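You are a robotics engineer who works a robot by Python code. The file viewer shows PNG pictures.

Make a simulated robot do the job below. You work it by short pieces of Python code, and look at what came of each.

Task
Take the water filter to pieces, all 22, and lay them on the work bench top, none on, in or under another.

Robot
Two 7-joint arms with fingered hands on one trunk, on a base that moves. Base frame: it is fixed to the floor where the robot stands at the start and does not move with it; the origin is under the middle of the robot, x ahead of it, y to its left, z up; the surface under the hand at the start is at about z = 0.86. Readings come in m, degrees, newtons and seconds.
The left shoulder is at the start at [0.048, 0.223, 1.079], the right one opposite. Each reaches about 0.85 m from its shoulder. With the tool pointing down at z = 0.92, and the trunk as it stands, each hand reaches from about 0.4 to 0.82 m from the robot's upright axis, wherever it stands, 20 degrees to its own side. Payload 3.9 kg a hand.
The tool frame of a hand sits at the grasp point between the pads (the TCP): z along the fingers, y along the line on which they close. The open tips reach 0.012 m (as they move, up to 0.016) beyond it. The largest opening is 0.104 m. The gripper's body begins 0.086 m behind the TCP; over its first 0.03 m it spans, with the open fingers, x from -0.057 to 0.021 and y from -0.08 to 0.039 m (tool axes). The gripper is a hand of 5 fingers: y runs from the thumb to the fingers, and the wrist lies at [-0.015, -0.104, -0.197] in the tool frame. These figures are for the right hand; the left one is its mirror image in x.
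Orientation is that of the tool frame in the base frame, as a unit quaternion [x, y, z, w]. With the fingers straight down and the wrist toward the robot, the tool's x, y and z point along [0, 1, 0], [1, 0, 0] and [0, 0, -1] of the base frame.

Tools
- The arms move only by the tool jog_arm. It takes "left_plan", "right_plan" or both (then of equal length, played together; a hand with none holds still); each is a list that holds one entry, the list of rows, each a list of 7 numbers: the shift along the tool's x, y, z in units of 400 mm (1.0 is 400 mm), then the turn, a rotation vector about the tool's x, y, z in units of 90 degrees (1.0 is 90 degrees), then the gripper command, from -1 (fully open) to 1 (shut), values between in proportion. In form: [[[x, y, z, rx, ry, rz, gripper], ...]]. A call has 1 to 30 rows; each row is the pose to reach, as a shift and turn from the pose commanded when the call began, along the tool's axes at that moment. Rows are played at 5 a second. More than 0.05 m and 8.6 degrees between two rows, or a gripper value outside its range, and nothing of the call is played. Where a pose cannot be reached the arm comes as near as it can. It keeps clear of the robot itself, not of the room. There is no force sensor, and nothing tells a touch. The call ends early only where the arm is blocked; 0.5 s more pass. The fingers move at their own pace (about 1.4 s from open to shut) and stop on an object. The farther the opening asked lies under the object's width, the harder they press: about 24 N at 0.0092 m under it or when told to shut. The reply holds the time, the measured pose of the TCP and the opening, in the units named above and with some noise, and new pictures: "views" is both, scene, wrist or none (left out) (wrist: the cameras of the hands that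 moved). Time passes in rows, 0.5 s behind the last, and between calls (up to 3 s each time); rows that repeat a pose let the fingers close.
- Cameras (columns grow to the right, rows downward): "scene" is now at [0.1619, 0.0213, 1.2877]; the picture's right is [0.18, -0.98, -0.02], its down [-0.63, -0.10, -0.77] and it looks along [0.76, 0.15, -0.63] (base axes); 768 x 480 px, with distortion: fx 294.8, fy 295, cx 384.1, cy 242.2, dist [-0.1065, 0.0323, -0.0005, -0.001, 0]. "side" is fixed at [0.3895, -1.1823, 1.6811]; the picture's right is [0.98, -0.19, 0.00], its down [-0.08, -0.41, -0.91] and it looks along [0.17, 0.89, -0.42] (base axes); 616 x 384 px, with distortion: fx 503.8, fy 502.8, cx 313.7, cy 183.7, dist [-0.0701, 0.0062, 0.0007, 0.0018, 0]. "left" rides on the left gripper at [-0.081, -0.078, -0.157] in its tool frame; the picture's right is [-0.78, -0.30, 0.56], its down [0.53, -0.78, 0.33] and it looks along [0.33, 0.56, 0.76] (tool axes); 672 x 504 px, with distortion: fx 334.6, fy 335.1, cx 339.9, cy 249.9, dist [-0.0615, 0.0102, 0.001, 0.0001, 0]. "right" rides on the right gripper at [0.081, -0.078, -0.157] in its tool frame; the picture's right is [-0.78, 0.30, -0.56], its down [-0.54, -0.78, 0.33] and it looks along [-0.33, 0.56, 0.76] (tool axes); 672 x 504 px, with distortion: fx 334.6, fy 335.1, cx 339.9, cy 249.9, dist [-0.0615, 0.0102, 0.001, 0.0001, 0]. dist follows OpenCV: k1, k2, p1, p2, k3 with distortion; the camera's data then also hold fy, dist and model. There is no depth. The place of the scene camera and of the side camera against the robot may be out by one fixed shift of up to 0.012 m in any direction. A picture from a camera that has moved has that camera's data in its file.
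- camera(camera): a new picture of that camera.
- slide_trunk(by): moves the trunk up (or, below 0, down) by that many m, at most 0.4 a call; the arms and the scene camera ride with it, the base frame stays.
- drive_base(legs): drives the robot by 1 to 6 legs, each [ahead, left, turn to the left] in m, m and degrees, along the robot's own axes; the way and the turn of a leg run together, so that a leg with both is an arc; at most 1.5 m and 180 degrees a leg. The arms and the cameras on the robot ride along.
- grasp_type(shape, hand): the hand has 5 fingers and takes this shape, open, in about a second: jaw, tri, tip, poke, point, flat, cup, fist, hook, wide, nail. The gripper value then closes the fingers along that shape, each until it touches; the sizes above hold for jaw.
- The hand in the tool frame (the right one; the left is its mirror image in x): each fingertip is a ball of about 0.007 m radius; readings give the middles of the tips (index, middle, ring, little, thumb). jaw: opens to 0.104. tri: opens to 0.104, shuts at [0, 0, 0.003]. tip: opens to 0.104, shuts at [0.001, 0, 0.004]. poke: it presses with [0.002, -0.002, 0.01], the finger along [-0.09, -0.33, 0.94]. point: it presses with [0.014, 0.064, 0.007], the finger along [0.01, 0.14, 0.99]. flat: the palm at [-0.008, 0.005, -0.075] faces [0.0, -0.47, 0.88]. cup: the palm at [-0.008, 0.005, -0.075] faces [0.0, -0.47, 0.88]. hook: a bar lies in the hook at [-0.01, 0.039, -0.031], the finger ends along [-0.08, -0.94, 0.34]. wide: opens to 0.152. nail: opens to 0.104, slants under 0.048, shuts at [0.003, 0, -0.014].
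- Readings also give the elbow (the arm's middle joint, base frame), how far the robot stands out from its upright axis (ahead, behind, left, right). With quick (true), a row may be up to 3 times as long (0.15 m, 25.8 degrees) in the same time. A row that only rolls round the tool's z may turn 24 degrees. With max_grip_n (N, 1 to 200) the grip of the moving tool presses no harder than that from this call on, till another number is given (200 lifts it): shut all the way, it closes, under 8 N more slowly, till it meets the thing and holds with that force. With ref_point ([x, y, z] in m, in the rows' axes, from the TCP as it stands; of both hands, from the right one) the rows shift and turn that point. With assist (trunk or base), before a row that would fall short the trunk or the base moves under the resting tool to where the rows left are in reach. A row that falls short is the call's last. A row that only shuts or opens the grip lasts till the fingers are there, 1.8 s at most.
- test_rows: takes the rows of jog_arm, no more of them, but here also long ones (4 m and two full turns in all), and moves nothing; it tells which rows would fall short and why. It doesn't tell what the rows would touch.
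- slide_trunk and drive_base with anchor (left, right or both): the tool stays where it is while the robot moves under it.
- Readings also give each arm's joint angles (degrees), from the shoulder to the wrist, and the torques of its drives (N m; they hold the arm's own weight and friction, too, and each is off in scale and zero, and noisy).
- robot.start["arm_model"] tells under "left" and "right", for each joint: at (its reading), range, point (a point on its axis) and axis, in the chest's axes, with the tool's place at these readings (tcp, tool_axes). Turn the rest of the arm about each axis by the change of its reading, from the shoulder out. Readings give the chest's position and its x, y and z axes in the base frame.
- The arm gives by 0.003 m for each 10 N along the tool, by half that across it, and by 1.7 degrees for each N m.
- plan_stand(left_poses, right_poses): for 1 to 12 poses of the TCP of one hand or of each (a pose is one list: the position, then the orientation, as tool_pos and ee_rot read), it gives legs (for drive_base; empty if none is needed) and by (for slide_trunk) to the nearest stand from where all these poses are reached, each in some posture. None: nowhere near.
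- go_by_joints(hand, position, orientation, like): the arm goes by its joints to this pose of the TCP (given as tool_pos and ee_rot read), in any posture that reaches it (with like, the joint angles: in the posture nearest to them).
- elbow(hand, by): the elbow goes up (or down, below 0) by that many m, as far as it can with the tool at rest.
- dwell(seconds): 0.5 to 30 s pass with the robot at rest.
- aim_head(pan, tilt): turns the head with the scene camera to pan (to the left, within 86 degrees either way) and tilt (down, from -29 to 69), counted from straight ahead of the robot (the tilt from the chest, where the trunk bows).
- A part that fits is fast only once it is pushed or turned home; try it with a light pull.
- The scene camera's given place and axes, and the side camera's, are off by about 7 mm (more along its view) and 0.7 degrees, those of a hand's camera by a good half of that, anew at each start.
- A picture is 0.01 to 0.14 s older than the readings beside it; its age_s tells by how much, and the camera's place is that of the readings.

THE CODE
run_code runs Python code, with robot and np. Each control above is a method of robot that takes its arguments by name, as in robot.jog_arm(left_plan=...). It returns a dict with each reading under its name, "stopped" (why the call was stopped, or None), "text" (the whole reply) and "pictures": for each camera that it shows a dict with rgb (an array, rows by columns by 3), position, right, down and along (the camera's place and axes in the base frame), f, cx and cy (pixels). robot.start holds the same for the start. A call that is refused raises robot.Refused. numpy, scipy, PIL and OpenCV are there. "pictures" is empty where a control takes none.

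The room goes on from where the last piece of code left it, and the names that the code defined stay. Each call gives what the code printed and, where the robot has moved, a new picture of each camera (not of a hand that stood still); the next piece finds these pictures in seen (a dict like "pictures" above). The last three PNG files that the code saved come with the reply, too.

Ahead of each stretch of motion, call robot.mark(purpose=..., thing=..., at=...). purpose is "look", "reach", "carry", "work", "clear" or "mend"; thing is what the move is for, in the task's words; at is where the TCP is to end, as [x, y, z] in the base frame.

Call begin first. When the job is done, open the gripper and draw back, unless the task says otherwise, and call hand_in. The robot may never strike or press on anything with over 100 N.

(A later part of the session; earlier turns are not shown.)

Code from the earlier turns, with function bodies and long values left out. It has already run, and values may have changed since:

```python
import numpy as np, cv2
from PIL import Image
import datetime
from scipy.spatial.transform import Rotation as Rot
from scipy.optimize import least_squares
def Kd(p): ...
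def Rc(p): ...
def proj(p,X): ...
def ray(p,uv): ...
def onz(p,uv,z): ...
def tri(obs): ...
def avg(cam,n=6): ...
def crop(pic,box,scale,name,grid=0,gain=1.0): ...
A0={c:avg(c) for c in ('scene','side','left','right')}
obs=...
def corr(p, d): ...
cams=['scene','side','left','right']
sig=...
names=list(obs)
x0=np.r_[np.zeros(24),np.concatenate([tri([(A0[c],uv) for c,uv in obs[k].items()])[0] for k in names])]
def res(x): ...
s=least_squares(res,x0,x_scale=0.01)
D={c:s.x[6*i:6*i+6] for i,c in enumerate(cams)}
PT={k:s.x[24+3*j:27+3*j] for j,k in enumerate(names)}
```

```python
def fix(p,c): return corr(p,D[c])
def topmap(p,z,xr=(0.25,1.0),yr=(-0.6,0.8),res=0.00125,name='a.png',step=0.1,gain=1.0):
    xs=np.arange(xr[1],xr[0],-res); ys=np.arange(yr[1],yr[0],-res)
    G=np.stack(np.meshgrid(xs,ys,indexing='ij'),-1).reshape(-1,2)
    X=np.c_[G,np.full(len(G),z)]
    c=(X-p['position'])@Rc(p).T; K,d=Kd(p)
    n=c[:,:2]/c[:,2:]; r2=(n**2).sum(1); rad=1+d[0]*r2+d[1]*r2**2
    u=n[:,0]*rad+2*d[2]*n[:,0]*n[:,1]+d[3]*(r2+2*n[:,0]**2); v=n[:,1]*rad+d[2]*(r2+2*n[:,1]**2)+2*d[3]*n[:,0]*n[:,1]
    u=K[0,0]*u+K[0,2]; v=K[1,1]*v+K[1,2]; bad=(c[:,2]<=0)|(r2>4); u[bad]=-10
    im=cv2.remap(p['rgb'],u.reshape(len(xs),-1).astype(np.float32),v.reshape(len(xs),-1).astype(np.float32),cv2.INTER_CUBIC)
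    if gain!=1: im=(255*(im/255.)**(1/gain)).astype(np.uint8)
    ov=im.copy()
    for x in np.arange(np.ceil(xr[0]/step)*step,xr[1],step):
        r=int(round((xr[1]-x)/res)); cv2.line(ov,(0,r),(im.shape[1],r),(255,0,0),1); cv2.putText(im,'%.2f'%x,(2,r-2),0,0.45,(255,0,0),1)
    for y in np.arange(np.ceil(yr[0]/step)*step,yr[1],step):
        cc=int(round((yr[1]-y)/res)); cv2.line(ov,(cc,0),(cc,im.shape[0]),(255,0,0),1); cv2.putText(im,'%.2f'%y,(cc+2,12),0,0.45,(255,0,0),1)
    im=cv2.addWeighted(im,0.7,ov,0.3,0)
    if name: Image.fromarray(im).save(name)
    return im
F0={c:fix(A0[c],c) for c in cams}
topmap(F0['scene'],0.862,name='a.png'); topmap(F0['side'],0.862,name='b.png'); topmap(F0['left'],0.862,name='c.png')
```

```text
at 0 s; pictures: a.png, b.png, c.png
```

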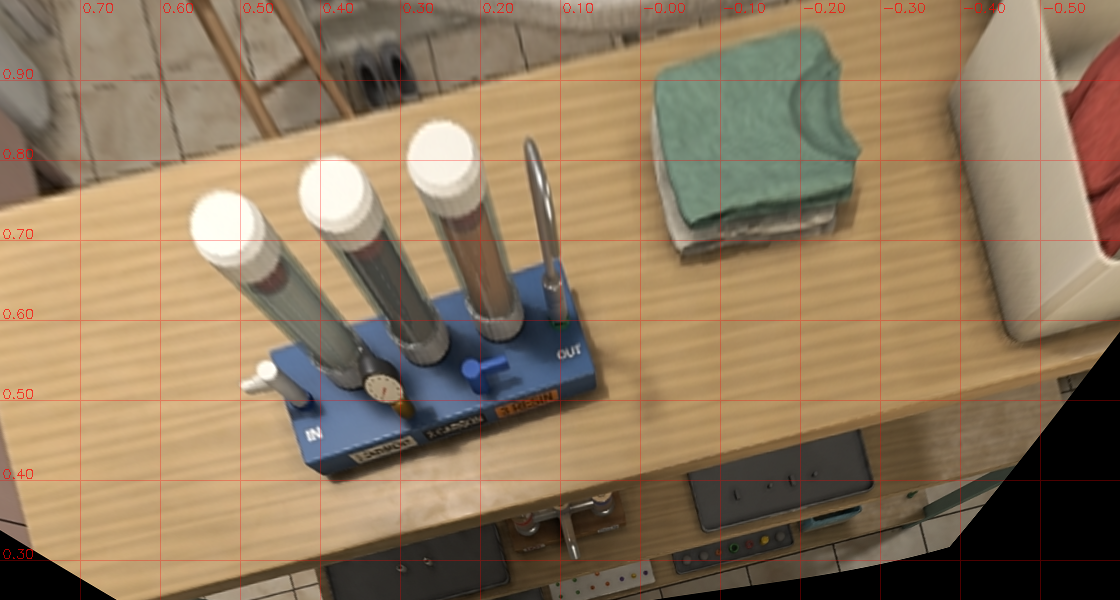

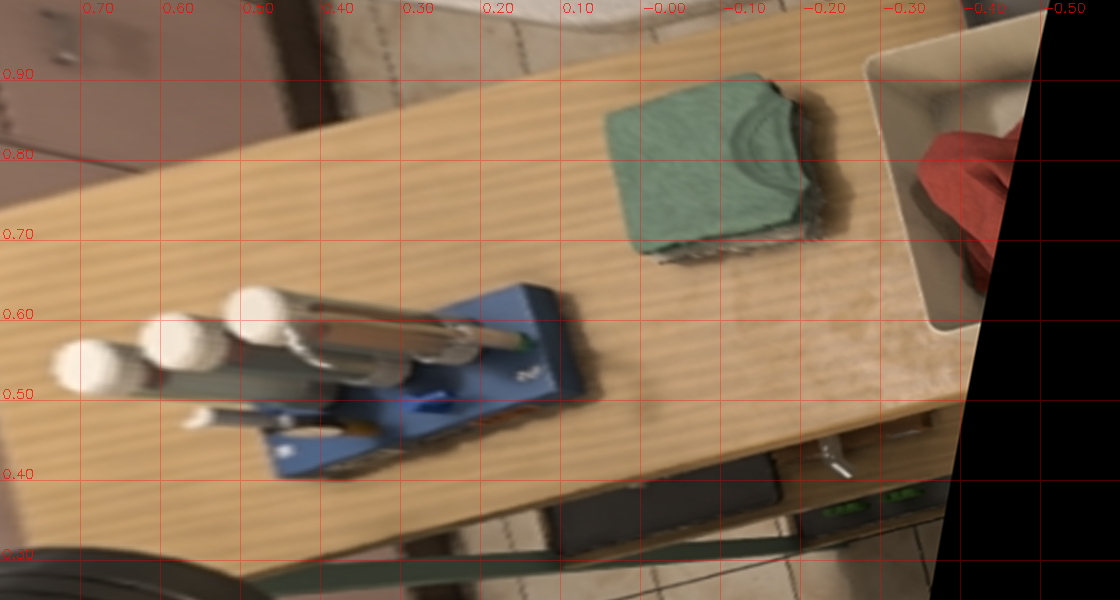

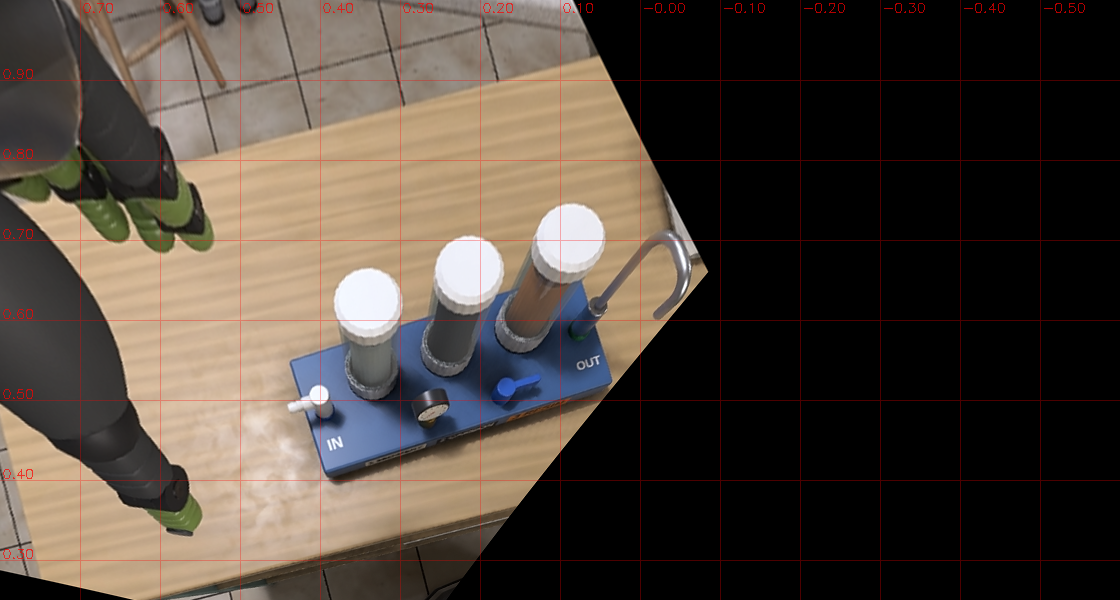

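```python
R0=np.array([[0,1,0],[1,0,0],[0,0,-1.]])  # columns: tool x,y,z
def Rz(a): return Rot.from_euler('z',a,degrees=True).as_matrix()
def Rax(ax,a): ax=np.array(ax,float); return Rot.from_rotvec(ax/np.linalg.norm(ax)*np.radians(a)).as_matrix()
def Rd(yaw=0,pitch=0,roll=0):
    # fingers down, turned by yaw about the vertical; pitch>0 swings the fingers forward, roll>0 swings them to the left
    return Rz(yaw)@Rax([1,0,0],roll)@Rax([0,-1,0],pitch)@R0
S=robot.start
last=dict(S)
cmd={h:[np.array(S[h+'_tool_pos']),Rot.from_quat(S[h+'_ee_rot']).as_matrix(),-1.0] for h in ('left','right')}
def G(w): return float(np.clip(1-2*w/0.104,-1,1))
def meas(h,r=None):
    r=r or last
    return np.array(r[h+'_tool_pos']),Rot.from_quat(r[h+'_ee_rot']).as_matrix()
def torow(h,p,R,g):
    p0,R0_,_=cmd[h]
    return [float(v) for v in np.r_[R0_.T@(np.array(p)-p0)/0.4,Rot.from_matrix(R0_.T@R).as_rotvec()/(np.pi/2),g]]
def test(h,poses):
    r=robot.test_rows(**{h+'_plan':[[torow(h,p,R,-1) for p,R in poses]]})
    return r
for h,k in (('left','cap1'),('right','cap3')):
    p=PT[k]+[0,0,-0.008]
    r=test(h,[(p+[0,0,0.06],Rd(17)),(p,Rd(17)),(p+[0,0,0.14],Rd(17))])
    print(r.keys()); print(r['text'])
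help(robot.jog_arm)
```

```text
dict_keys(['stopped', 'text', 'every row is in reach', 'left fingertips at the last pose, as now bent (base frame)', 'pictures'])
every row is in reach
left fingertips at the last pose, as now bent (base frame): [[0.57, 0.345, 1.151], [0.566, 0.361, 1.15], [0.562, 0.378, 1.154], [0.554, 0.391, 1.173], [0.456, 0.316, 1.152]]
dict_keys(['stopped', 'text', 'every row is in reach', 'right fingertips at the last pose, as now bent (base frame)', 'pictures'])
every row is in reach
right fingertips at the last pose, as now bent (base frame): [[0.619, 0.186, 1.15], [0.625, 0.17, 1.149], [0.63, 0.154, 1.153], [0.632, 0.139, 1.172], [0.509, 0.146, 1.151]]
Help on function call in module __main__:

call(**given)
at 0 s; pictures: scene, side
```

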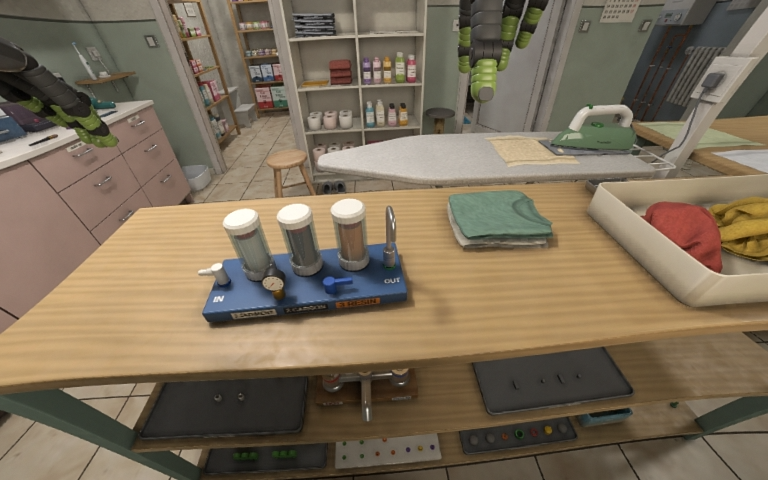

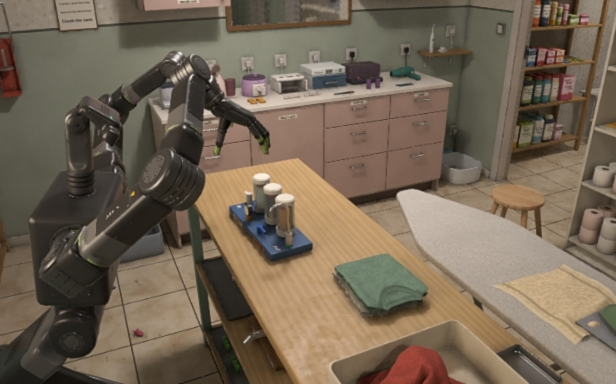

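```python
def ok(h,poses):
    r=test(h,poses); return r.get('every row is in reach',False) is not False and 'every row is in reach' in r['text'], r['text']
for h,k in (('left','cap1'),('left','cap2'),('right','cap3'),('right','cap2')):
    p=PT[k]+[0,0,-0.008]
    out=[]
    for yaw in (-90,-60,-30,0,30,60,90,120):
        o,t=ok(h,[(p+[0,0,0.06],Rd(yaw/2)),(p,Rd(yaw))]); out.append((yaw,o))
    print(h,k,out)
print(t)
for h,pts in (('left',[(0.38,0.52),(0.38,0.68),(0.5,0.7),(0.62,0.68),(0.68,0.55),(0.72,0.42),(0.76,0.3),(0.78,0.15)]),('right',[(0.5,-0.05),(0.55,-0.25),(0.63,-0.28),(0.72,0.05),(0.78,0.1),(0.72,0.25)])):
    for x,y in pts:
        yaw=np.degrees(np.arctan2(y-(0.22 if h=='left' else -0.22),x-0.05))
        print(h,x,y,[ok(h,[((x,y,1.12),Rd(a)),((x,y,0.98),Rd(a))])[0] for a in (0,17,yaw)],[ok(h,[((x,y,1.05),Rd(a)),((x,y,0.87),Rd(a))])[0] for a in (0,17,yaw)])
```

```text
left cap1 [(-90, True), (-60, True), (-30, True), (0, True), (30, True), (60, True), (90, True), (120, False)]
left cap2 [(-90, True), (-60, True), (-30, True), (0, True), (30, True), (60, True), (90, False), (120, False)]
right cap3 [(-90, False), (-60, False), (-30, False), (0, True), (30, True), (60, False), (90, False), (120, False)]
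right cap2 [(-90, False), (-60, False), (-30, False), (0, False), (30, False), (60, False), (90, False), (120, False)]
right hand would fall short: row 1, 2 (row 1: joint 7 at its end (1 is at the shoulder); short by 0.022 m and 4.0 degrees; no clear posture reaches the last pose from here; it does with the base 0.2 m ahead and 0.0 to the left; with assist the robot looks for a place from which the rows are in reach)
right fingertips at the last pose, as now bent (base frame): [[0.503, 0.296, 1.009], [0.518, 0.305, 1.008], [0.532, 0.313, 1.012], [0.546, 0.319, 1.031], [0.567, 0.197, 1.01]]
left 0.38 0.52 [True, True, True] [True, True, True]
left 0.38 0.68 [True, True, True] [True, True, True]
left 0.5 0.7 [False, True, True] [True, True, True]
left 0.62 0.68 [False, False, False] [False, False, False]
left 0.68 0.55 [False, False, False] [False, True, True]
left 0.72 0.42 [False, False, False] [False, False, False]
left 0.76 0.3 [False, False, False] [False, False, False]
left 0.78 0.15 [False, False, False] [False, False, False]
right 0.5 -0.05 [True, True, True] [True, True, True]
right 0.55 -0.25 [True, True, True] [True, True, True]
right 0.63 -0.28 [True, True, True] [True, True, True]
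right 0.72 0.05 [False, False, False] [False, False, False]
right 0.78 0.1 [False, False, False] [False, False, False]
right 0.72 0.25 [False, False, False] [False, False, False]
at 0 s; pictures: scene, side
```

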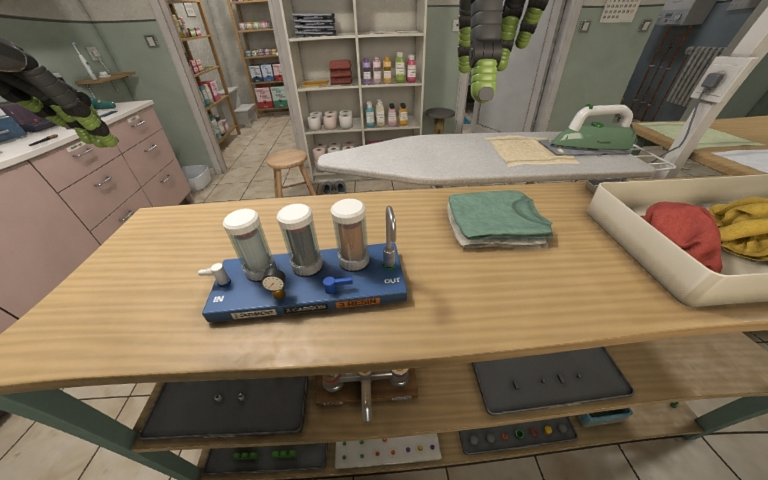

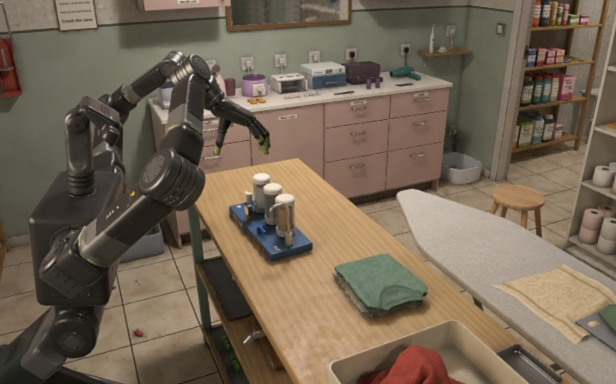

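```python
for z in (0.15,0.25,0.35):
    print(z,onz(F0['right'],[(0,447),(40,435),(90,432),(130,445),(150,470),(160,500)],z)[:,:2].round(3).tolist(),onz(F0['left'],[(672,375),(650,400),(643,440),(655,480)],z)[:,:2].round(3).tolist())
print(onz(F0['scene'],[(10,380),(200,372),(400,358),(600,337),(760,319)],0.862).round(3))
print(onz(F0['scene'],[(138,208),(300,197),(580,181),(60,287),(5,345)],0.862).round(3))
AM=S['arm_model']
def fk(h,q,chest=None):
    m=AM[h]; R=np.eye(3); t=np.zeros(3); pts=[];axs=[]
    for i in range(7):
        a=np.array(m['axis'][i]);a/=np.linalg.norm(a); p=np.array(m['point'][i])
        pts.append(R@p+t); axs.append(R@a)
        Ri=Rot.from_rotvec(a*np.radians(q[i]-m['at'][i])).as_matrix()
        t=R@(p-Ri@p)+t; R=R@Ri
    tcp=R@np.array(m['tcp'])+t; Rt=R@np.array(m['tool_axes']).T
    cp,cR=chest or (np.array(last['chest position']),np.array(last['chest axes']).T)
    return cR@tcp+cp,cR@Rt,np.array(pts)@cR.T+cp,np.array(axs)@cR.T
for h in ('left','right'):
    p,R,pts,axs=fk(h,S[h+'_joint angles']); print(h,p.round(4),S[h+'_tool_pos'],R.round(2),pts.round(3),S[h+'_elbow'])
crop(A0['side'],(0,30,320,384),3,'a.png',20)
```

```text
0.15 [[0.161, 0.225], [0.213, 0.163], [0.258, 0.058], [0.263, -0.056], [0.222, -0.142], [0.161, -0.208]] [[0.226, 0.099], [0.194, 0.176], [0.121, 0.245], [0.039, 0.275]]
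0.25 [[0.177, 0.213], [0.225, 0.156], [0.267, 0.06], [0.271, -0.046], [0.233, -0.125], [0.177, -0.185]] [[0.231, 0.118], [0.202, 0.189], [0.135, 0.252], [0.06, 0.279]]
0.35 [[0.193, 0.201], [0.237, 0.149], [0.275, 0.061], [0.279, -0.035], [0.244, -0.107], [0.193, -0.162]] [[0.236, 0.137], [0.21, 0.201], [0.149, 0.259], [0.081, 0.283]]
[[ 0.252  0.639  0.862]
 [ 0.319  0.349  0.862]
 [ 0.4    0.05   0.862]
 [ 0.482 -0.275  0.862]
 [ 0.562 -0.571  0.862]]
[[ 0.72   0.868  0.862]
 [ 0.837  0.397  0.862]
 [ 1.062 -0.429  0.862]
 [ 0.422  0.777  0.862]
 [ 0.297  0.722  0.862]]
left [0.3672 0.4034 1.1806] [0.3671, 0.405, 1.1791] [[-0.  1.  0.]
 [ 1.  0.  0.]
 [ 0. -0. -1.]] [[0.048 0.153 1.079]
 [0.048 0.223 1.079]
 [0.038 0.314 1.115]
 [0.031 0.522 1.213]
 [0.106 0.5   1.273]
 [0.263 0.418 1.378]
 [0.296 0.418 1.334]] [0.0276, 0.5196, 1.2129]
right [ 0.4358 -0.0063  1.24  ] [0.4369, -0.0047, 1.24] [[-0.  1. -0.]
 [ 1.  0.  0.]
 [ 0. -0. -1.]] [[ 0.048 -0.154  1.079]
 [ 0.048 -0.223  1.079]
 [ 0.121 -0.247  1.14 ]
 [ 0.291 -0.284  1.29 ]
 [ 0.314 -0.205  1.345]
 [ 0.332 -0.022  1.437]
 [ 0.365 -0.022  1.393]] [0.2897, -0.2852, 1.2885]
at 0 s; pictures: a.png
```

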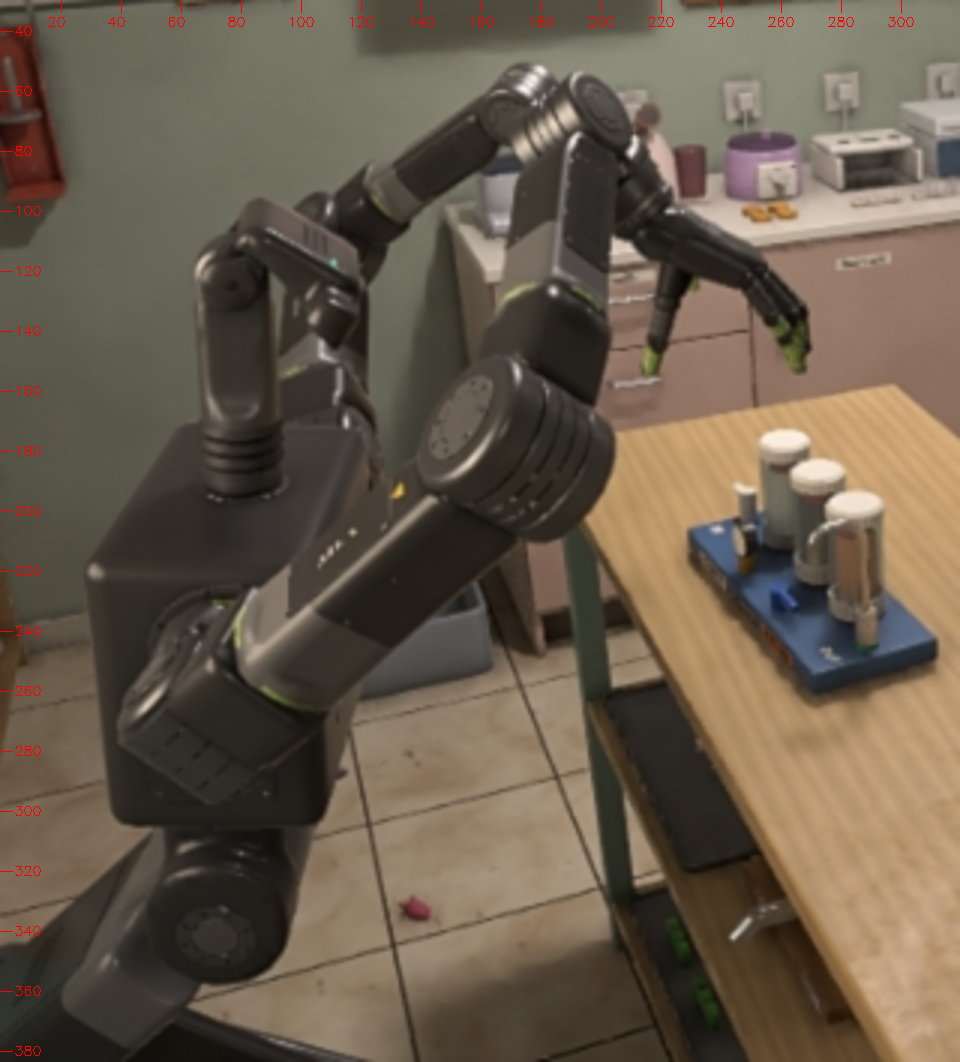

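```python
def upd(r):
    global last
    for k,v in r.items():
        if k not in ('pictures',): last[k]=v
    return r
def sync(h=None):
    for hh in ([h] if h else ['left','right']):
        p,R=meas(hh); cmd[hh][0]=p; cmd[hh][1]=R
robot.mark(purpose='reach',thing='water filter',at=[0.236,0.586,1.179])
r=upd(robot.drive_base(legs=[[0.01,0.10,15.0]])); sync()
print(r['text'])
```

```text
time_s: 2.0
left_tool_pos: [0.239, 0.5883, 1.1802]
left_ee_rot: [0.602, 0.798, -0.001, 0.001]
left_width: 0.1038
left_shape: jaw
left_fingertips: [[-0.0057, 0.0586, 0.003], [0.0108, 0.0585, 0.0045], [0.0281, 0.0609, -0.0005], [0.0423, 0.0566, -0.0192], [0.0, -0.059, 0.0022]]
left_joint angles: [22.6, 112.6, 26.3, 104.8, 110.9, -87.2, 23.7]
left_joint torques: [4.65, 10.76, 5.44, -2.59, -0.38, 0.63, -0.06]
left_elbow: [-0.1159, 0.6102, 1.2126]
right_tool_pos: [0.4176, 0.2124, 1.2392]
right_ee_rot: [0.602, 0.799, -0.001, 0.0]
right_width: 0.1038
right_shape: jaw
right_fingertips: [[0.0061, 0.0577, 0.0029], [-0.0118, 0.0593, 0.0036], [-0.0288, 0.0585, 0.0002], [-0.0432, 0.0569, -0.0181], [0.0001, -0.0591, 0.0015]]
right_joint angles: [137.6, 14.1, -73.0, 82.7, -89.2, 107.9, -110.8]
right_joint torques: [16.67, 0.21, 4.42, -1.84, -0.74, -0.52, 0.02]
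right_elbow: [0.354, -0.0959, 1.2887]
trunk travel left (down, up): [-0.2, 0.191]
robot x, y, heading: [-0.0029, 0.0997, 16.0]
stands out: [0.512, 0.415, 0.598, 0.355]
chest position: [0.0047, 0.1024, 1.0834]
chest axes: [[0.9536, 0.2707, -0.1318], [-0.2732, 0.9619, -0.0012], [0.1264, 0.0372, 0.9913]]
head pan, tilt: [10.3, 31.9]
at 2 s; pictures: scene, right, left, side
```

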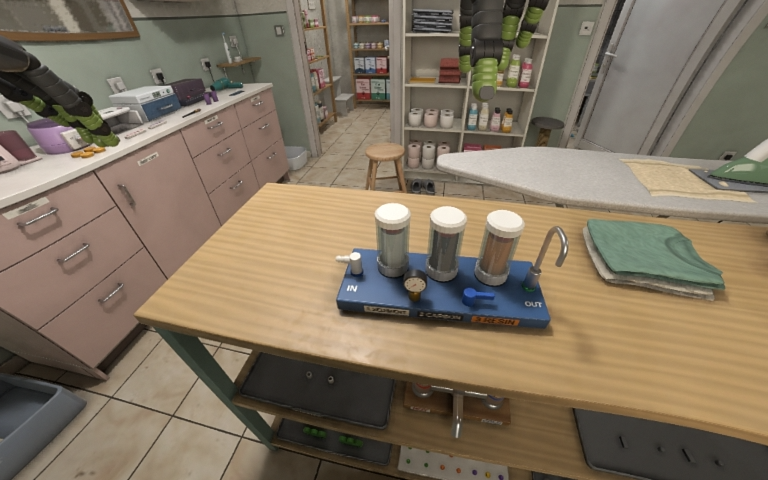

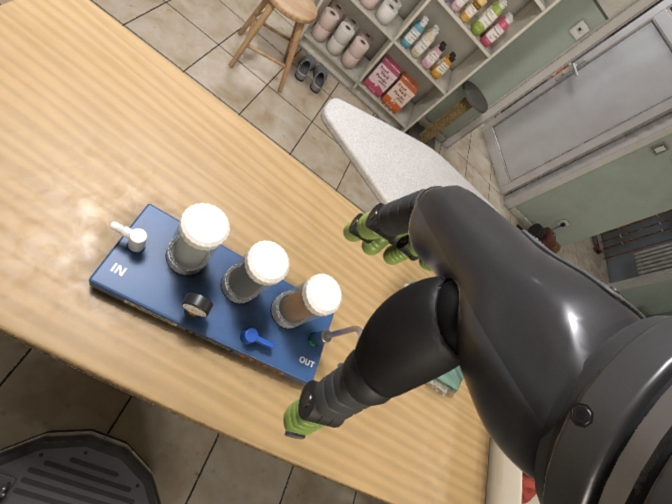

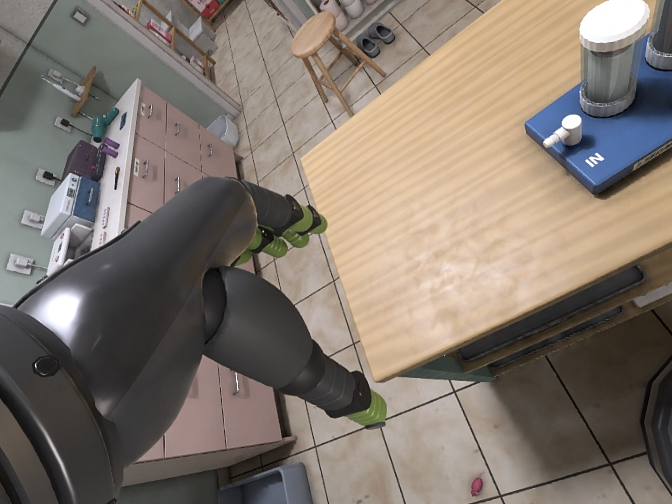

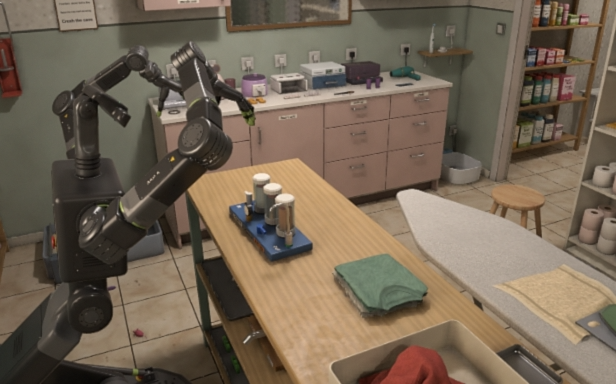

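```python
A1={c:avg(c,4) for c in ('scene','left','right')}
F1={c:fix(A1[c],c) for c in A1}
def overlay(p,pts,box,scale,name,circles=(),gain=1.0,grid=10):
    crop(p,box,scale,name,grid,gain)
    a=np.array(Image.open(name))
    def T(uv): return ((np.array(uv)-box[:2]+.5)*scale).round().astype(np.int32)
    for X in pts:
        cv2.drawMarker(a,tuple(int(v) for v in T(proj(p,X)[0])),(255,0,255),cv2.MARKER_CROSS,10,1)
    for c,rr in circles:
        t=np.linspace(0,2*np.pi,49); Q=np.array(c)+rr*np.c_[np.cos(t),np.sin(t),0*t]
        cv2.polylines(a,[T(proj(p,Q))],True,(0,255,0),1)
    Image.fromarray(a).save(name)
circ=[(PT[k]-[0,0,0.003],0.029) for k in ('cap1','cap2','cap3')]+[([PT[k][0],PT[k][1],0.897],0.029) for k in ('cap1','cap2','cap3')]
overlay(F1['scene'],PT.values(),(330,195,580,335),5.5,'a.png',circ)
overlay(F1['right'],PT.values(),(80,195,370,390),4.8,'b.png',circ)
overlay(F1['left'],PT.values(),(515,0,672,200),6,'c.png',circ)
```

```text
at 2 s; pictures: a.png, b.png, c.png
```

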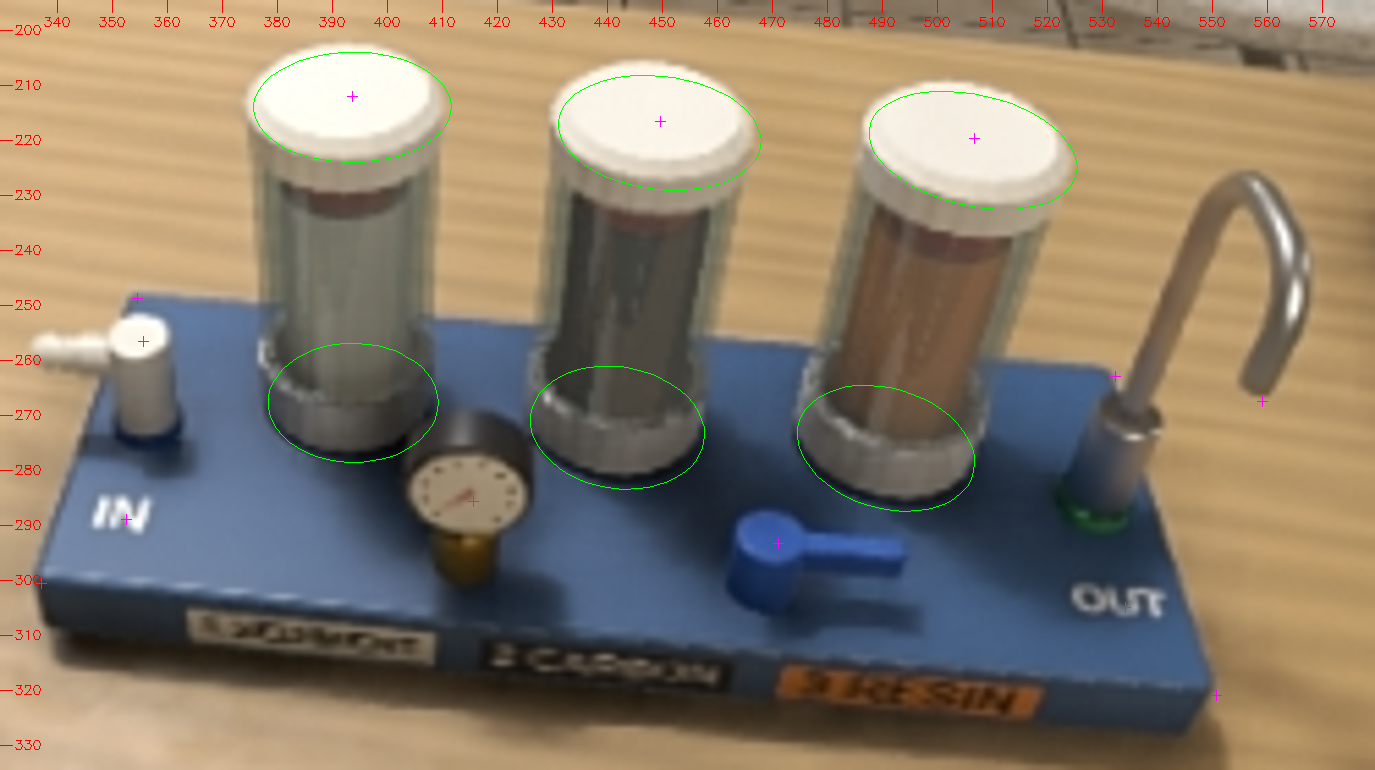

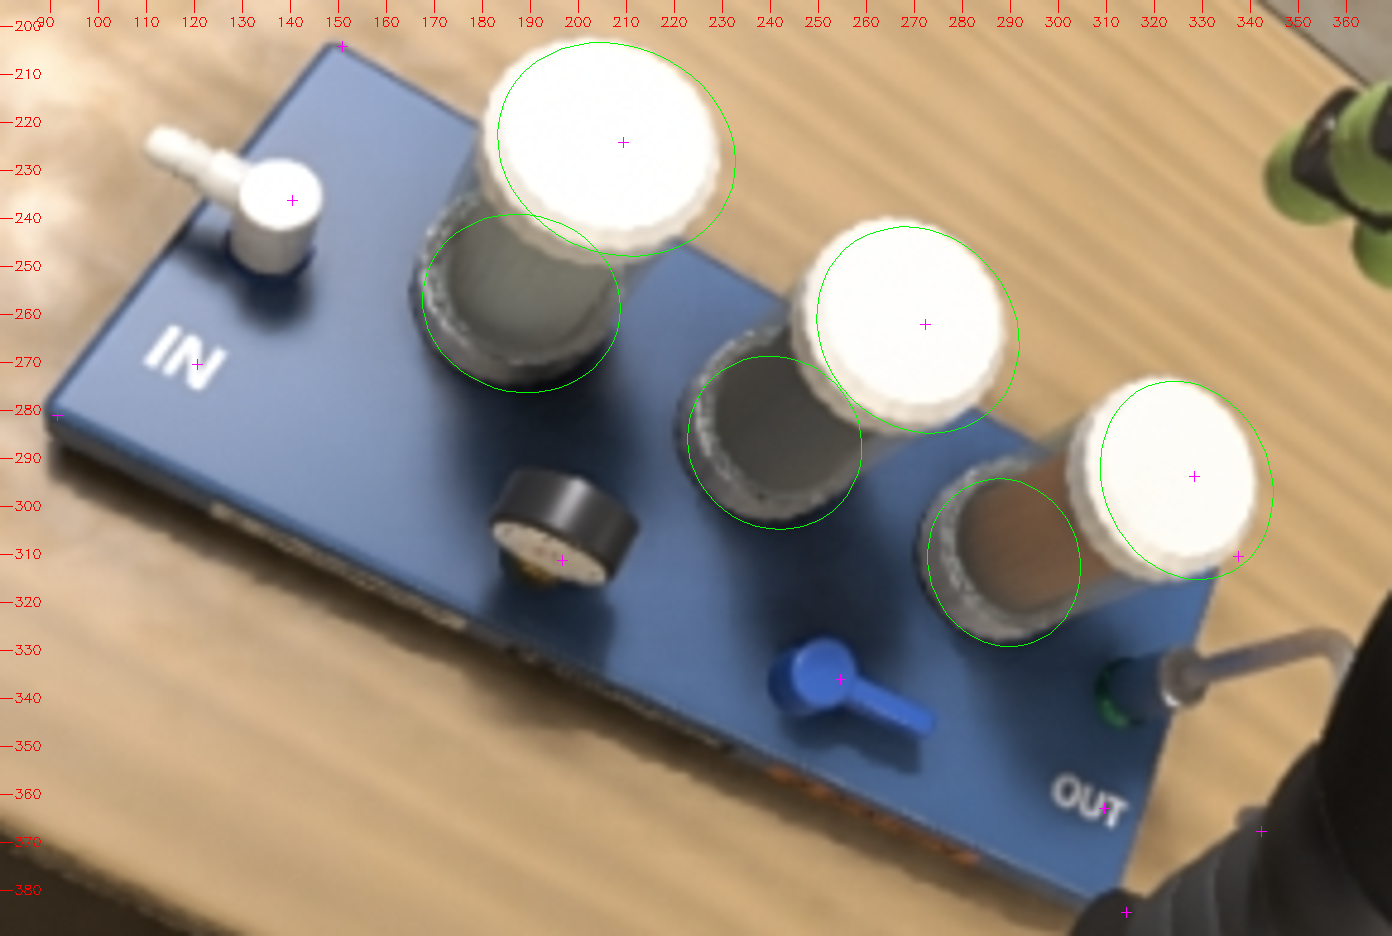

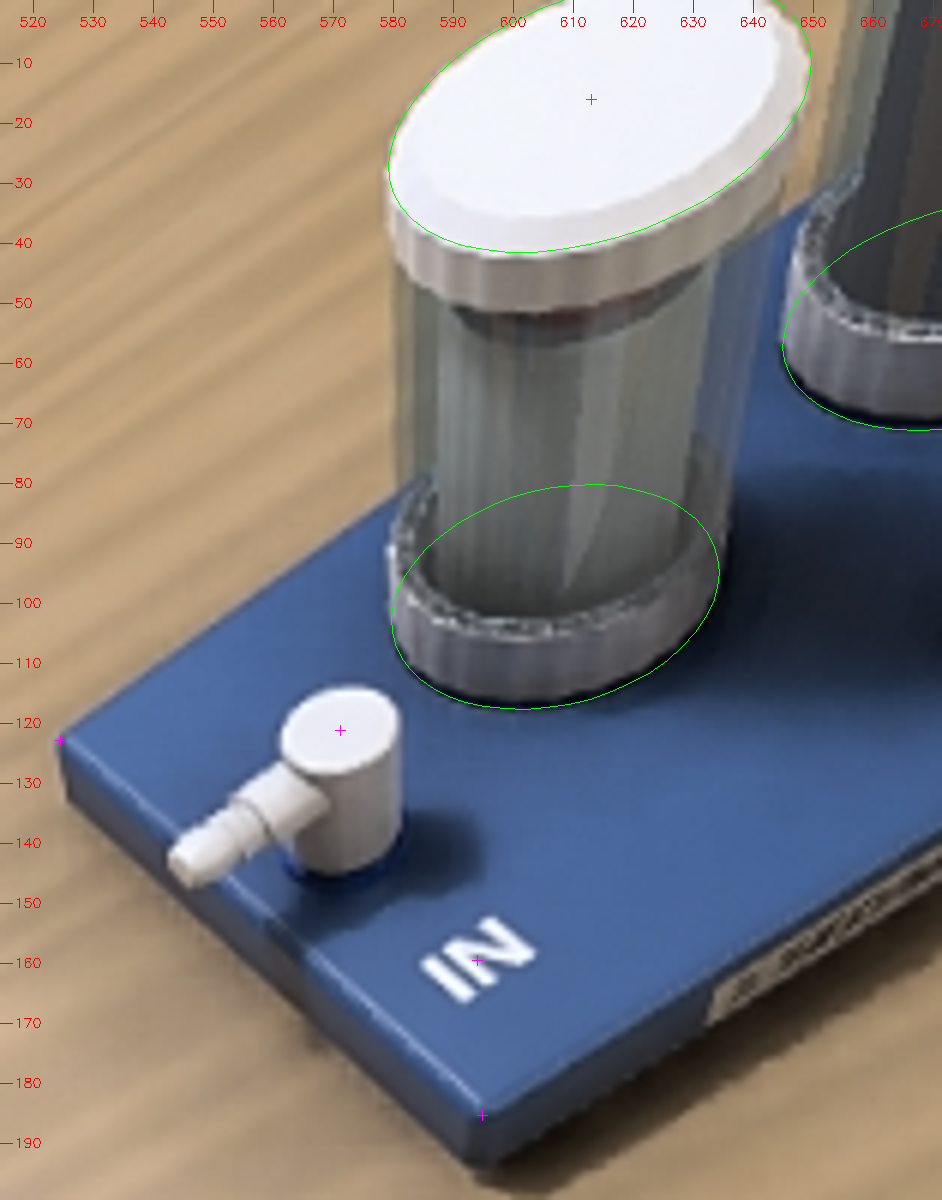

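```python
views={(c,0):A0[c] for c in A0}; views.update({(c,1):A1[c] for c in A1})
OB={k:{(c,0):uv for c,uv in o.items()} for k,o in obs.items()}
def addobs(v,d):
    for k,uv in d.items(): OB.setdefault(k,{})[v]=uv
addobs(('scene',1),dict(cap1=(392.6,210.9),cap2=(448.6,214.9),cap3=(505.9,218.1),inlet=(354.8,255.6),BL=(353.3,248),FL=(336.4,299),IN=(351.5,288),gauge=(414.6,284.1),lever=(469.3,291.8),FR=(549.7,319.2),OUT=(533,304),BR=(531.1,261.6),tip=(557.7,265),sleeve=(535,269.6),barb=(336.4,258),lend=(493.7,294.1)))
addobs(('right',1),dict(cap1=(206,222.6),cap2=(268.7,259.9),cap3=(324.1,292),inlet=(137.8,234.7),BL=(148.9,203.3),FL=(89.3,279.5),IN=(118.3,269.1),gauge=(193.9,309.7),lever=(251.2,334.3),OUT=(306.4,361.4),sleeve=(326,335.5),barb=(112.2,224.1),lend=(273.7,344.1)))
addobs(('left',1),dict(inlet=(571.3,121.2),BL=(524.5,122.5),FL=(595,185),IN=(594.2,159.5),cap1=(612.8,16.2),barb=(545.5,143.7)))
addobs(('left',0),dict(sleeve=(599.8,78.1),barb=(412.4,286.9),lend=(594.9,146.6)))
addobs(('right',0),dict(sleeve=(187,242.3),lend=(122,262.3)))
addobs(('scene',0),dict(sleeve=(388.4,249.5)))
def wmove(p,d):
    q=dict(p); R=Rot.from_rotvec(d[3:]).as_matrix()
    q['position']=p['position']+d[:3]
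    for k in ('right','down','along'): q[k]=R@p[k]
    return q
def bundle():
    global D,PT
    names=list(OB); vs=list(views); nv=len(vs)
    X0=np.concatenate([tri([(fix(views[v],v[0]),uv) for v,uv in OB[k].items()])[0] for k in names])
    x0=np.r_[np.concatenate([D[c] for c in cams]),np.zeros(6*nv+3),X0]; o=24+6*nv+3
    def res(x):
        r=[x[6*i:6*i+6]/np.array(sig[c]) for i,c in enumerate(cams)]
        od=x[o-3:o]; r.append(od/[.002,.002,.003]); C={}
        for j,v in enumerate(vs):
            i=cams.index(v[0]); e=x[24+6*j:30+6*j]; r.append(e/([.0005]*3+[.0012]*3))
            q=wmove(corr(views[v],x[6*i:6*i+6]),e)
            if v[1]==0 and v[0]!='side':
                q=wmove(q,np.r_[od[0]-od[2]*q['position'][1],od[1]+od[2]*q['position'][0],0,0,0,od[2]])
            C[v]=q
        X=x[o:].reshape(-1,3)
        for v in vs:
            idx=[j for j,k in enumerate(names) if v in OB[k]]
            if idx: r.append(((proj(C[v],X[idx])-[OB[names[j]][v] for j in idx])/0.5).ravel())
        return np.concatenate(r)
    s=least_squares(res,x0,x_scale=0.01,loss='soft_l1',f_scale=2)
    D={c:s.x[6*i:6*i+6] for i,c in enumerate(cams)}
    for c in cams: print(c,D[c][:3].round(4),np.degrees(D[c][3:]).round(2))
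    print('odo',s.x[o-3:o].round(4),'rms',s.fun[o:].std(),np.abs(s.fun[o:]).max())
    PT={k:s.x[o+3*j:o+3+3*j] for j,k in enumerate(names)}
    cov=np.linalg.inv(s.jac.T@s.jac); print('sd',np.sqrt(np.diag(cov))[o:o+3].round(4))
bundle()
d=PT['cap1']-PT['cap3']+PT['FL']-PT['FR']+PT['BL']-PT['BR']
FY=np.degrees(np.arctan2(-d[0],d[1])); FO=np.r_[(PT['cap1']+PT['cap2']+PT['cap3'])[:2]/3,0]
def F(u,v,z): return FO+Rz(FY)@np.array([u,v,z])
def iF(X): return (np.array(X)-FO)@Rz(FY)
print(FY,FO)
for k in PT: print(k,PT[k].round(4),iF(PT[k]).round(4))
```

```text
scene [-0.0033  0.0027  0.0093] [0.24 0.05 0.11]
side [ 0.0007 -0.0012 -0.0002] [0.28 0.16 0.09]
left [0.0022 0.0027 0.0013] [-0.37  0.45  0.02]
right [ 0.0027 -0.0019 -0.0024] [ 0.25 -0.05  0.37]
odo [0.0001 0.0011 0.0017] rms 0.4807213488517126 1.4630564225499256
sd [0.0032 0.0025 0.0033]
17.777988764207024 [0.53851789 0.25184227 0.        ]
cap1 [0.5118 0.3366 1.0193] [4.0000e-04 8.8800e-02 1.0193e+00]
cap2 [0.538  0.2518 1.0185] [-5.0000e-04  1.0000e-04  1.0185e+00]
cap3 [0.5658 0.1672 1.019 ] [ 1.000e-04 -8.890e-02  1.019e+00]
inlet [0.4712 0.3913 0.9356] [-0.0215  0.1534  0.9356]
BL [0.5287 0.4315 0.8948] [0.0455 0.1741 0.8948]
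FL [0.4006 0.3905 0.8942] [-0.089   0.1741  0.8942]
IN [0.4335 0.3794 0.8953] [-0.0611  0.1535  0.8953]
gauge [0.4531 0.2714 0.9341] [-0.0754  0.0447  0.9341]
lever [0.4881 0.1887 0.9182] [-0.0672 -0.0448  0.9182]
FR [0.507  0.0577 0.8921] [-0.0893 -0.1752  0.8921]
OUT [0.5265 0.0864 0.8954] [-0.062  -0.1539  0.8954]
BR [0.6361 0.0984 0.893 ] [ 0.0461 -0.1759  0.893 ]
tip [0.5136 0.0809 0.996 ] [-0.0759 -0.1552  0.996 ]
sleeve [0.563  0.099  0.9364] [-0.0233 -0.153   0.9364]
barb [0.4614 0.4241 0.9255] [-0.0209  0.1876  0.9255]
lend [0.5006 0.1519 0.9164] [-0.0666 -0.0836  0.9164]
at 2 s; pictures: none, as the robot has not moved
```

```python
np.set_printoptions(suppress=True,linewidth=160)
from scipy.spatial.transform import Slerp
def W(p=None,R=None,w=None,v=0.22,hold=0,g=None): return dict(p=p,R=R,w=w,v=v,hold=hold,g=g)
def path(h,wps,win=0.5,wmax=39):
    p,R,g=cmd[h]; dt=0.02; Ps=[p];Qs=[Rot.from_matrix(R).as_quat()];Gs=[g]
    for k in wps:
        p2=p if k['p'] is None else np.array(k['p'],float); R2=R if k['R'] is None else k['R']
        if k['w'] is not None: g=G(k['w'])
        if k['g'] is not None: g=k['g']
        rv=Rot.from_matrix(R.T@R2).as_rotvec()
        T=max(np.linalg.norm(p2-p)/k['v'],np.degrees(np.linalg.norm(rv))/wmax,k['hold']); n=max(1,int(np.ceil(T/dt)))
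        for i in range(1,n+1):
            Ps.append(p+(p2-p)*i/n); q=Rot.from_matrix(R@Rot.from_rotvec(rv*i/n).as_matrix()).as_quat()
            Qs.append(q if q@Qs[-1]>0 else -q); Gs.append(g)
        p,R=p2,R2
    m=max(1,int(win/dt)); ker=np.hanning(m+2)[1:-1]; ker/=ker.sum()
    A=np.c_[np.array(Ps),np.array(Qs)]; A=np.r_[np.repeat(A[:1],m-1,0),A,np.repeat(A[-1:],m-1,0)]
    B=np.stack([np.convolve(A[:,i],ker,'valid') for i in range(7)],1)
    Gs=np.r_[np.repeat(Gs[1],m//2),Gs[1],Gs[1:],np.repeat(Gs[-1],m)]
    n=max(1,int(np.ceil((len(B)-1)/10))); idx=np.round(np.linspace(0,len(B)-1,n+1)[1:]).astype(int)
    return [(B[i,:3],Rot.from_quat(B[i,3:]).as_matrix(),float(Gs[i])) for i in idx]
def show(r,hs):
    for h in hs:
        p,R=meas(h,r); e=np.degrees(Rot.from_matrix(R@cmd[h][1].T).as_rotvec())
        print('t%.1f'%r['time_s'],h,'F',iF(p).round(4),'err mm',((p-cmd[h][0])@Rz(FY)*1000).round(1),'deg',e.round(1),'w',r[h+'_width'],'q',r[h+'_joint angles'],'tq',r[h+'_joint torques'])
    if r['stopped']: print('STOPPED',r['stopped'])
class Short(Exception): pass
def go(left=None,right=None,views=None,force=None,win=0.5,dry=False,quiet=False,check=True):
    pl={h:path(h,w,win) for h,w in (('left',left),('right',right)) if w}
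    n=max(len(v) for v in pl.values())
    for h in pl: pl[h]+= [pl[h][-1]]*(n-len(pl[h]))
    if dry or check:
        st=int(np.ceil(n/30)); ii=list(range(n-1,-1,-st))[::-1]
        t=robot.test_rows(**{h+'_plan':[[torow(h,*pl[h][i]) for i in ii]] for h in pl})
        good='every row is in reach' in t['text'] and 'fall short' not in t['text']
        if dry: print(n,'rows;', 'ok' if good else t['text']); return good
        if not good: raise Short(t['text'])
    for i in range(0,n,30):
        kw={h+'_plan':[[torow(h,*x) for x in pl[h][i:i+30]]] for h in pl}
        if force is not None: kw['max_grip_n']=force
        if views and i+30>=n: kw['views']=views
        r=upd(robot.jog_arm(**kw))
        for h in pl: cmd[h]=list(pl[h][i:i+30][-1])
        bad=[h for h in pl if np.linalg.norm(meas(h)[0]-cmd[h][0])>0.012]
        if r['stopped'] or bad or 'short' in r['text']:
            show(r,pl); print(r['text']); raise Short('stopped')
    if not quiet: show(r,pl)
    return r
def RF(yaw=0,pitch=0,roll=0): return Rd(FY+yaw,pitch,roll)
def tips(h):
    p,R=meas(h); return iF(p+np.array(last[h+'_fingertips'])@R.T).round(4)
go(left=[W(F(0,0.089,1.07),RF(0),w=0.085)],right=[W(F(-0.022,-0.26,1.08),RF(0,0,50),w=0.045),W(F(-0.022,-0.21,0.985),RF(0,0,80))],dry=True)
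print(iF(cmd['right'][0]),iF(cmd['left'][0]))
for yaw in (0,-15,-30):
  for roll in (60,80):
    print(yaw,roll,end=' ')
    go(right=[W(F(-0.022,-0.26,1.08),RF(yaw,0,50),w=0.045),W(F(-0.022,-0.153,0.97),RF(yaw,0,roll)),W(F(-0.022,-0.153,1.02)),W(F(-0.05,-0.45,0.95),RF(0,0,roll-90)),W(F(-0.05,-0.45,0.872))],dry=True)
```

```text
14 rows; left hand would fall short: row 11, 12, 13, 14 (row 11: joint 2 at its end (1 is at the shoulder); short by 0.027 m and 0.0 degrees; another posture of the arm reaches the last pose; with assist the robot looks for a place from which the rows are in reach)
left fingertips at the last pose, as now bent (base frame): [[0.568, 0.348, 1.067], [0.564, 0.364, 1.066], [0.559, 0.381, 1.07], [0.552, 0.394, 1.089], [0.455, 0.318, 1.068]]
right fingertips at the last pose, as now bent (base frame): [[0.635, 0.066, 0.991], [0.636, 0.065, 0.974], [0.639, 0.058, 0.958], [0.643, 0.037, 0.947], [0.524, 0.029, 0.985]]
[-0.12718656 -0.00063898  1.2392    ] [-0.18248447  0.41184243  1.1802    ]
0 60 28 rows; ok
0 80 29 rows; ok
-15 60 28 rows; ok
-15 80 29 rows; ok
-30 60 29 rows; ok
-30 80 29 rows; ok
at 2 s; pictures: scene, side
```

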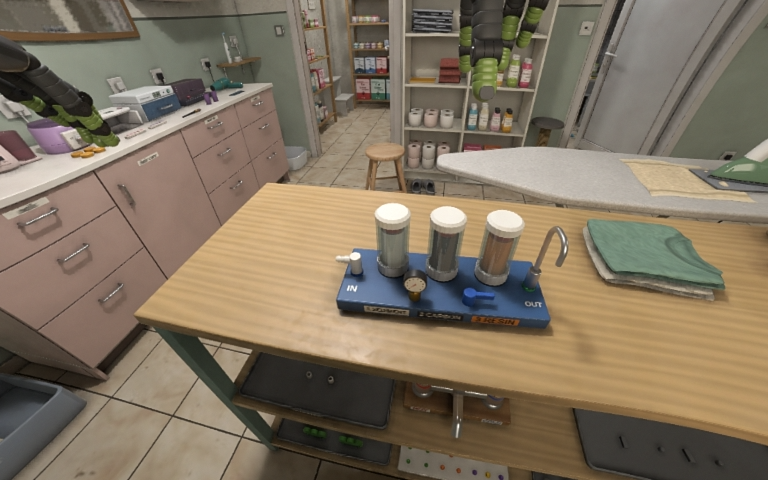

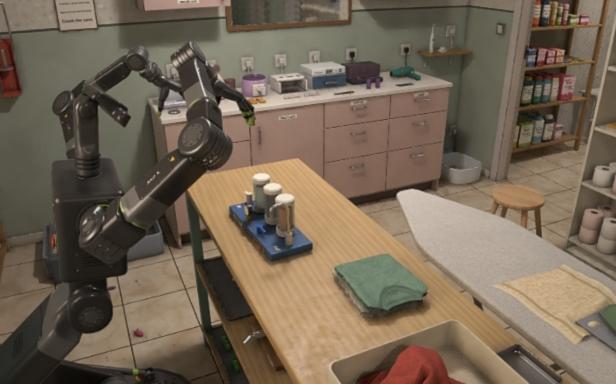

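```python
def ik(h,p,R,q0,chest=None,wq=0.002,qpref=None):
    lo,hi=np.array(AM[h]['range']).T; q0=np.clip(np.array(q0,float),lo+1,hi-1); qp=q0 if qpref is None else np.array(qpref,float)
    def res(q):
        a,B,_,_=fk(h,q,chest)
        return np.r_[(a-p)*100,Rot.from_matrix(B@R.T).as_rotvec()*20,(q-qp)*wq]
    s=least_squares(res,q0,bounds=(lo,hi),max_nfev=60)
    return s.x,np.linalg.norm(s.fun[:6])
def postures(h,p,R,n=25,seed=0):
    rng=np.random.default_rng(seed); lo,hi=np.array(AM[h]['range']).T; out=[]
    for i in range(n):
        q,e=ik(h,p,R,rng.uniform(lo,hi),wq=0.0003)
        if e<0.05: out.append((np.minimum(q-lo,hi-q).min(),q,fk(h,q)[2][3]))
    for m,q,el in sorted(out,key=lambda x:-x[0])[:10]: print(round(m),q.round(0),iF(el).round(2))
postures('left',F(0,0.089,1.07),RF(0),40)
print(); postures('left',F(-0.05,0.35,0.87),RF(0),30)
print(); postures('left',F(0,0.089,1.16),RF(0),30)
```

```text
37 [ 133.   27. -105.   92.  -93.   76. -113.] [-0.26  0.37  1.25]
36 [ 129.   28.  -99.   92.  -96.   79. -113.] [-0.25  0.37  1.23]
31 [ 139.   26. -113.   92.  -87.   70. -113.] [-0.27  0.36  1.27]
27 [119.  29. -86.  92.  76. -88.  65.] [-0.23  0.37  1.19]
24 [ 117.   28.  -82.   92. -106.   91. -115.] [-0.22  0.37  1.18]
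24 [117.  28. -82.  92.  74. -91.  65.] [-0.22  0.37  1.18]
23 [ 115.   28.  -80.   92. -107.   92. -116.] [-0.22  0.37  1.17]
19 [111.  27. -75.  92.  69. -96.  63.] [-0.21  0.36  1.16]
14 [ 106.   26.  -67.   92.   64. -101.   61.] [-0.21  0.36  1.13]
10 [ 102.   24.  -61.   92.   60. -105.   59.] [-0.2   0.35  1.11]

29 [ 40.  59. -19. 115.  51. -85.  33.] [-0.39  0.51  0.94]
29 [ 54.  69. -40. 115.  57. -74.  40.] [-0.39  0.54  1.  ]
29 [  60.   71.  -48.  115. -122.   72. -138.] [-0.4   0.54  1.02]
29 [ -33.  117.   26.  115. -113.   41. -119.] [-0.38  0.52  1.19]
29 [ 105.   75. -101.  115. -117.   59. -130.] [-0.39  0.55  1.09]
25 [ 123.   73. -122.  115. -116.   54. -127.] [-0.39  0.55  1.12]
24 [ 37.  52. -11. 115.  47. -91.  28.] [-0.38  0.49  0.91]
24 [ 37.  52. -11. 115.  47. -91.  27.] [-0.38  0.49  0.91]
24 [  40.   58.  -18.  115. -130.   85. -148.] [-0.39  0.51  0.94]
11 [  36.   32.    4.  115.   32. -104.   11.] [-0.35  0.41  0.84]

31 [ 138.   24.  -99.   80.  -86.   84. -123.] [-0.27  0.35  1.27]
31 [ 139.   24. -102.   80.  -84.   82. -123.] [-0.27  0.35  1.28]
22 [ 128.   24.  -84.   80.  -97.   93. -123.] [-0.24  0.35  1.24]
13 [ 119.   22.  -70.   80. -107.  102. -125.] [-0.22  0.34  1.2 ]
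12 [ 118.   22.  -68.   80.   72. -103.   55.] [-0.22  0.34  1.2 ]
6 [ 161.   11. -141.   80.  -50.   57. -134.] [-0.35  0.28  1.36]
4 [ 111.   18.  -55.   80.   61. -111.   51.] [-0.2   0.32  1.16]
3 [ 110.   17.  -54.   80. -121.  112. -129.] [-0.2   0.31  1.16]
0 [ 107.   15.  -49.   80.   54. -115.   48.] [-0.19  0.3   1.14]
0 [ 107.   15.  -49.   80.   54. -115.   48.] [-0.19  0.3   1.14]
at 2 s; pictures: none, as the robot has not moved
```

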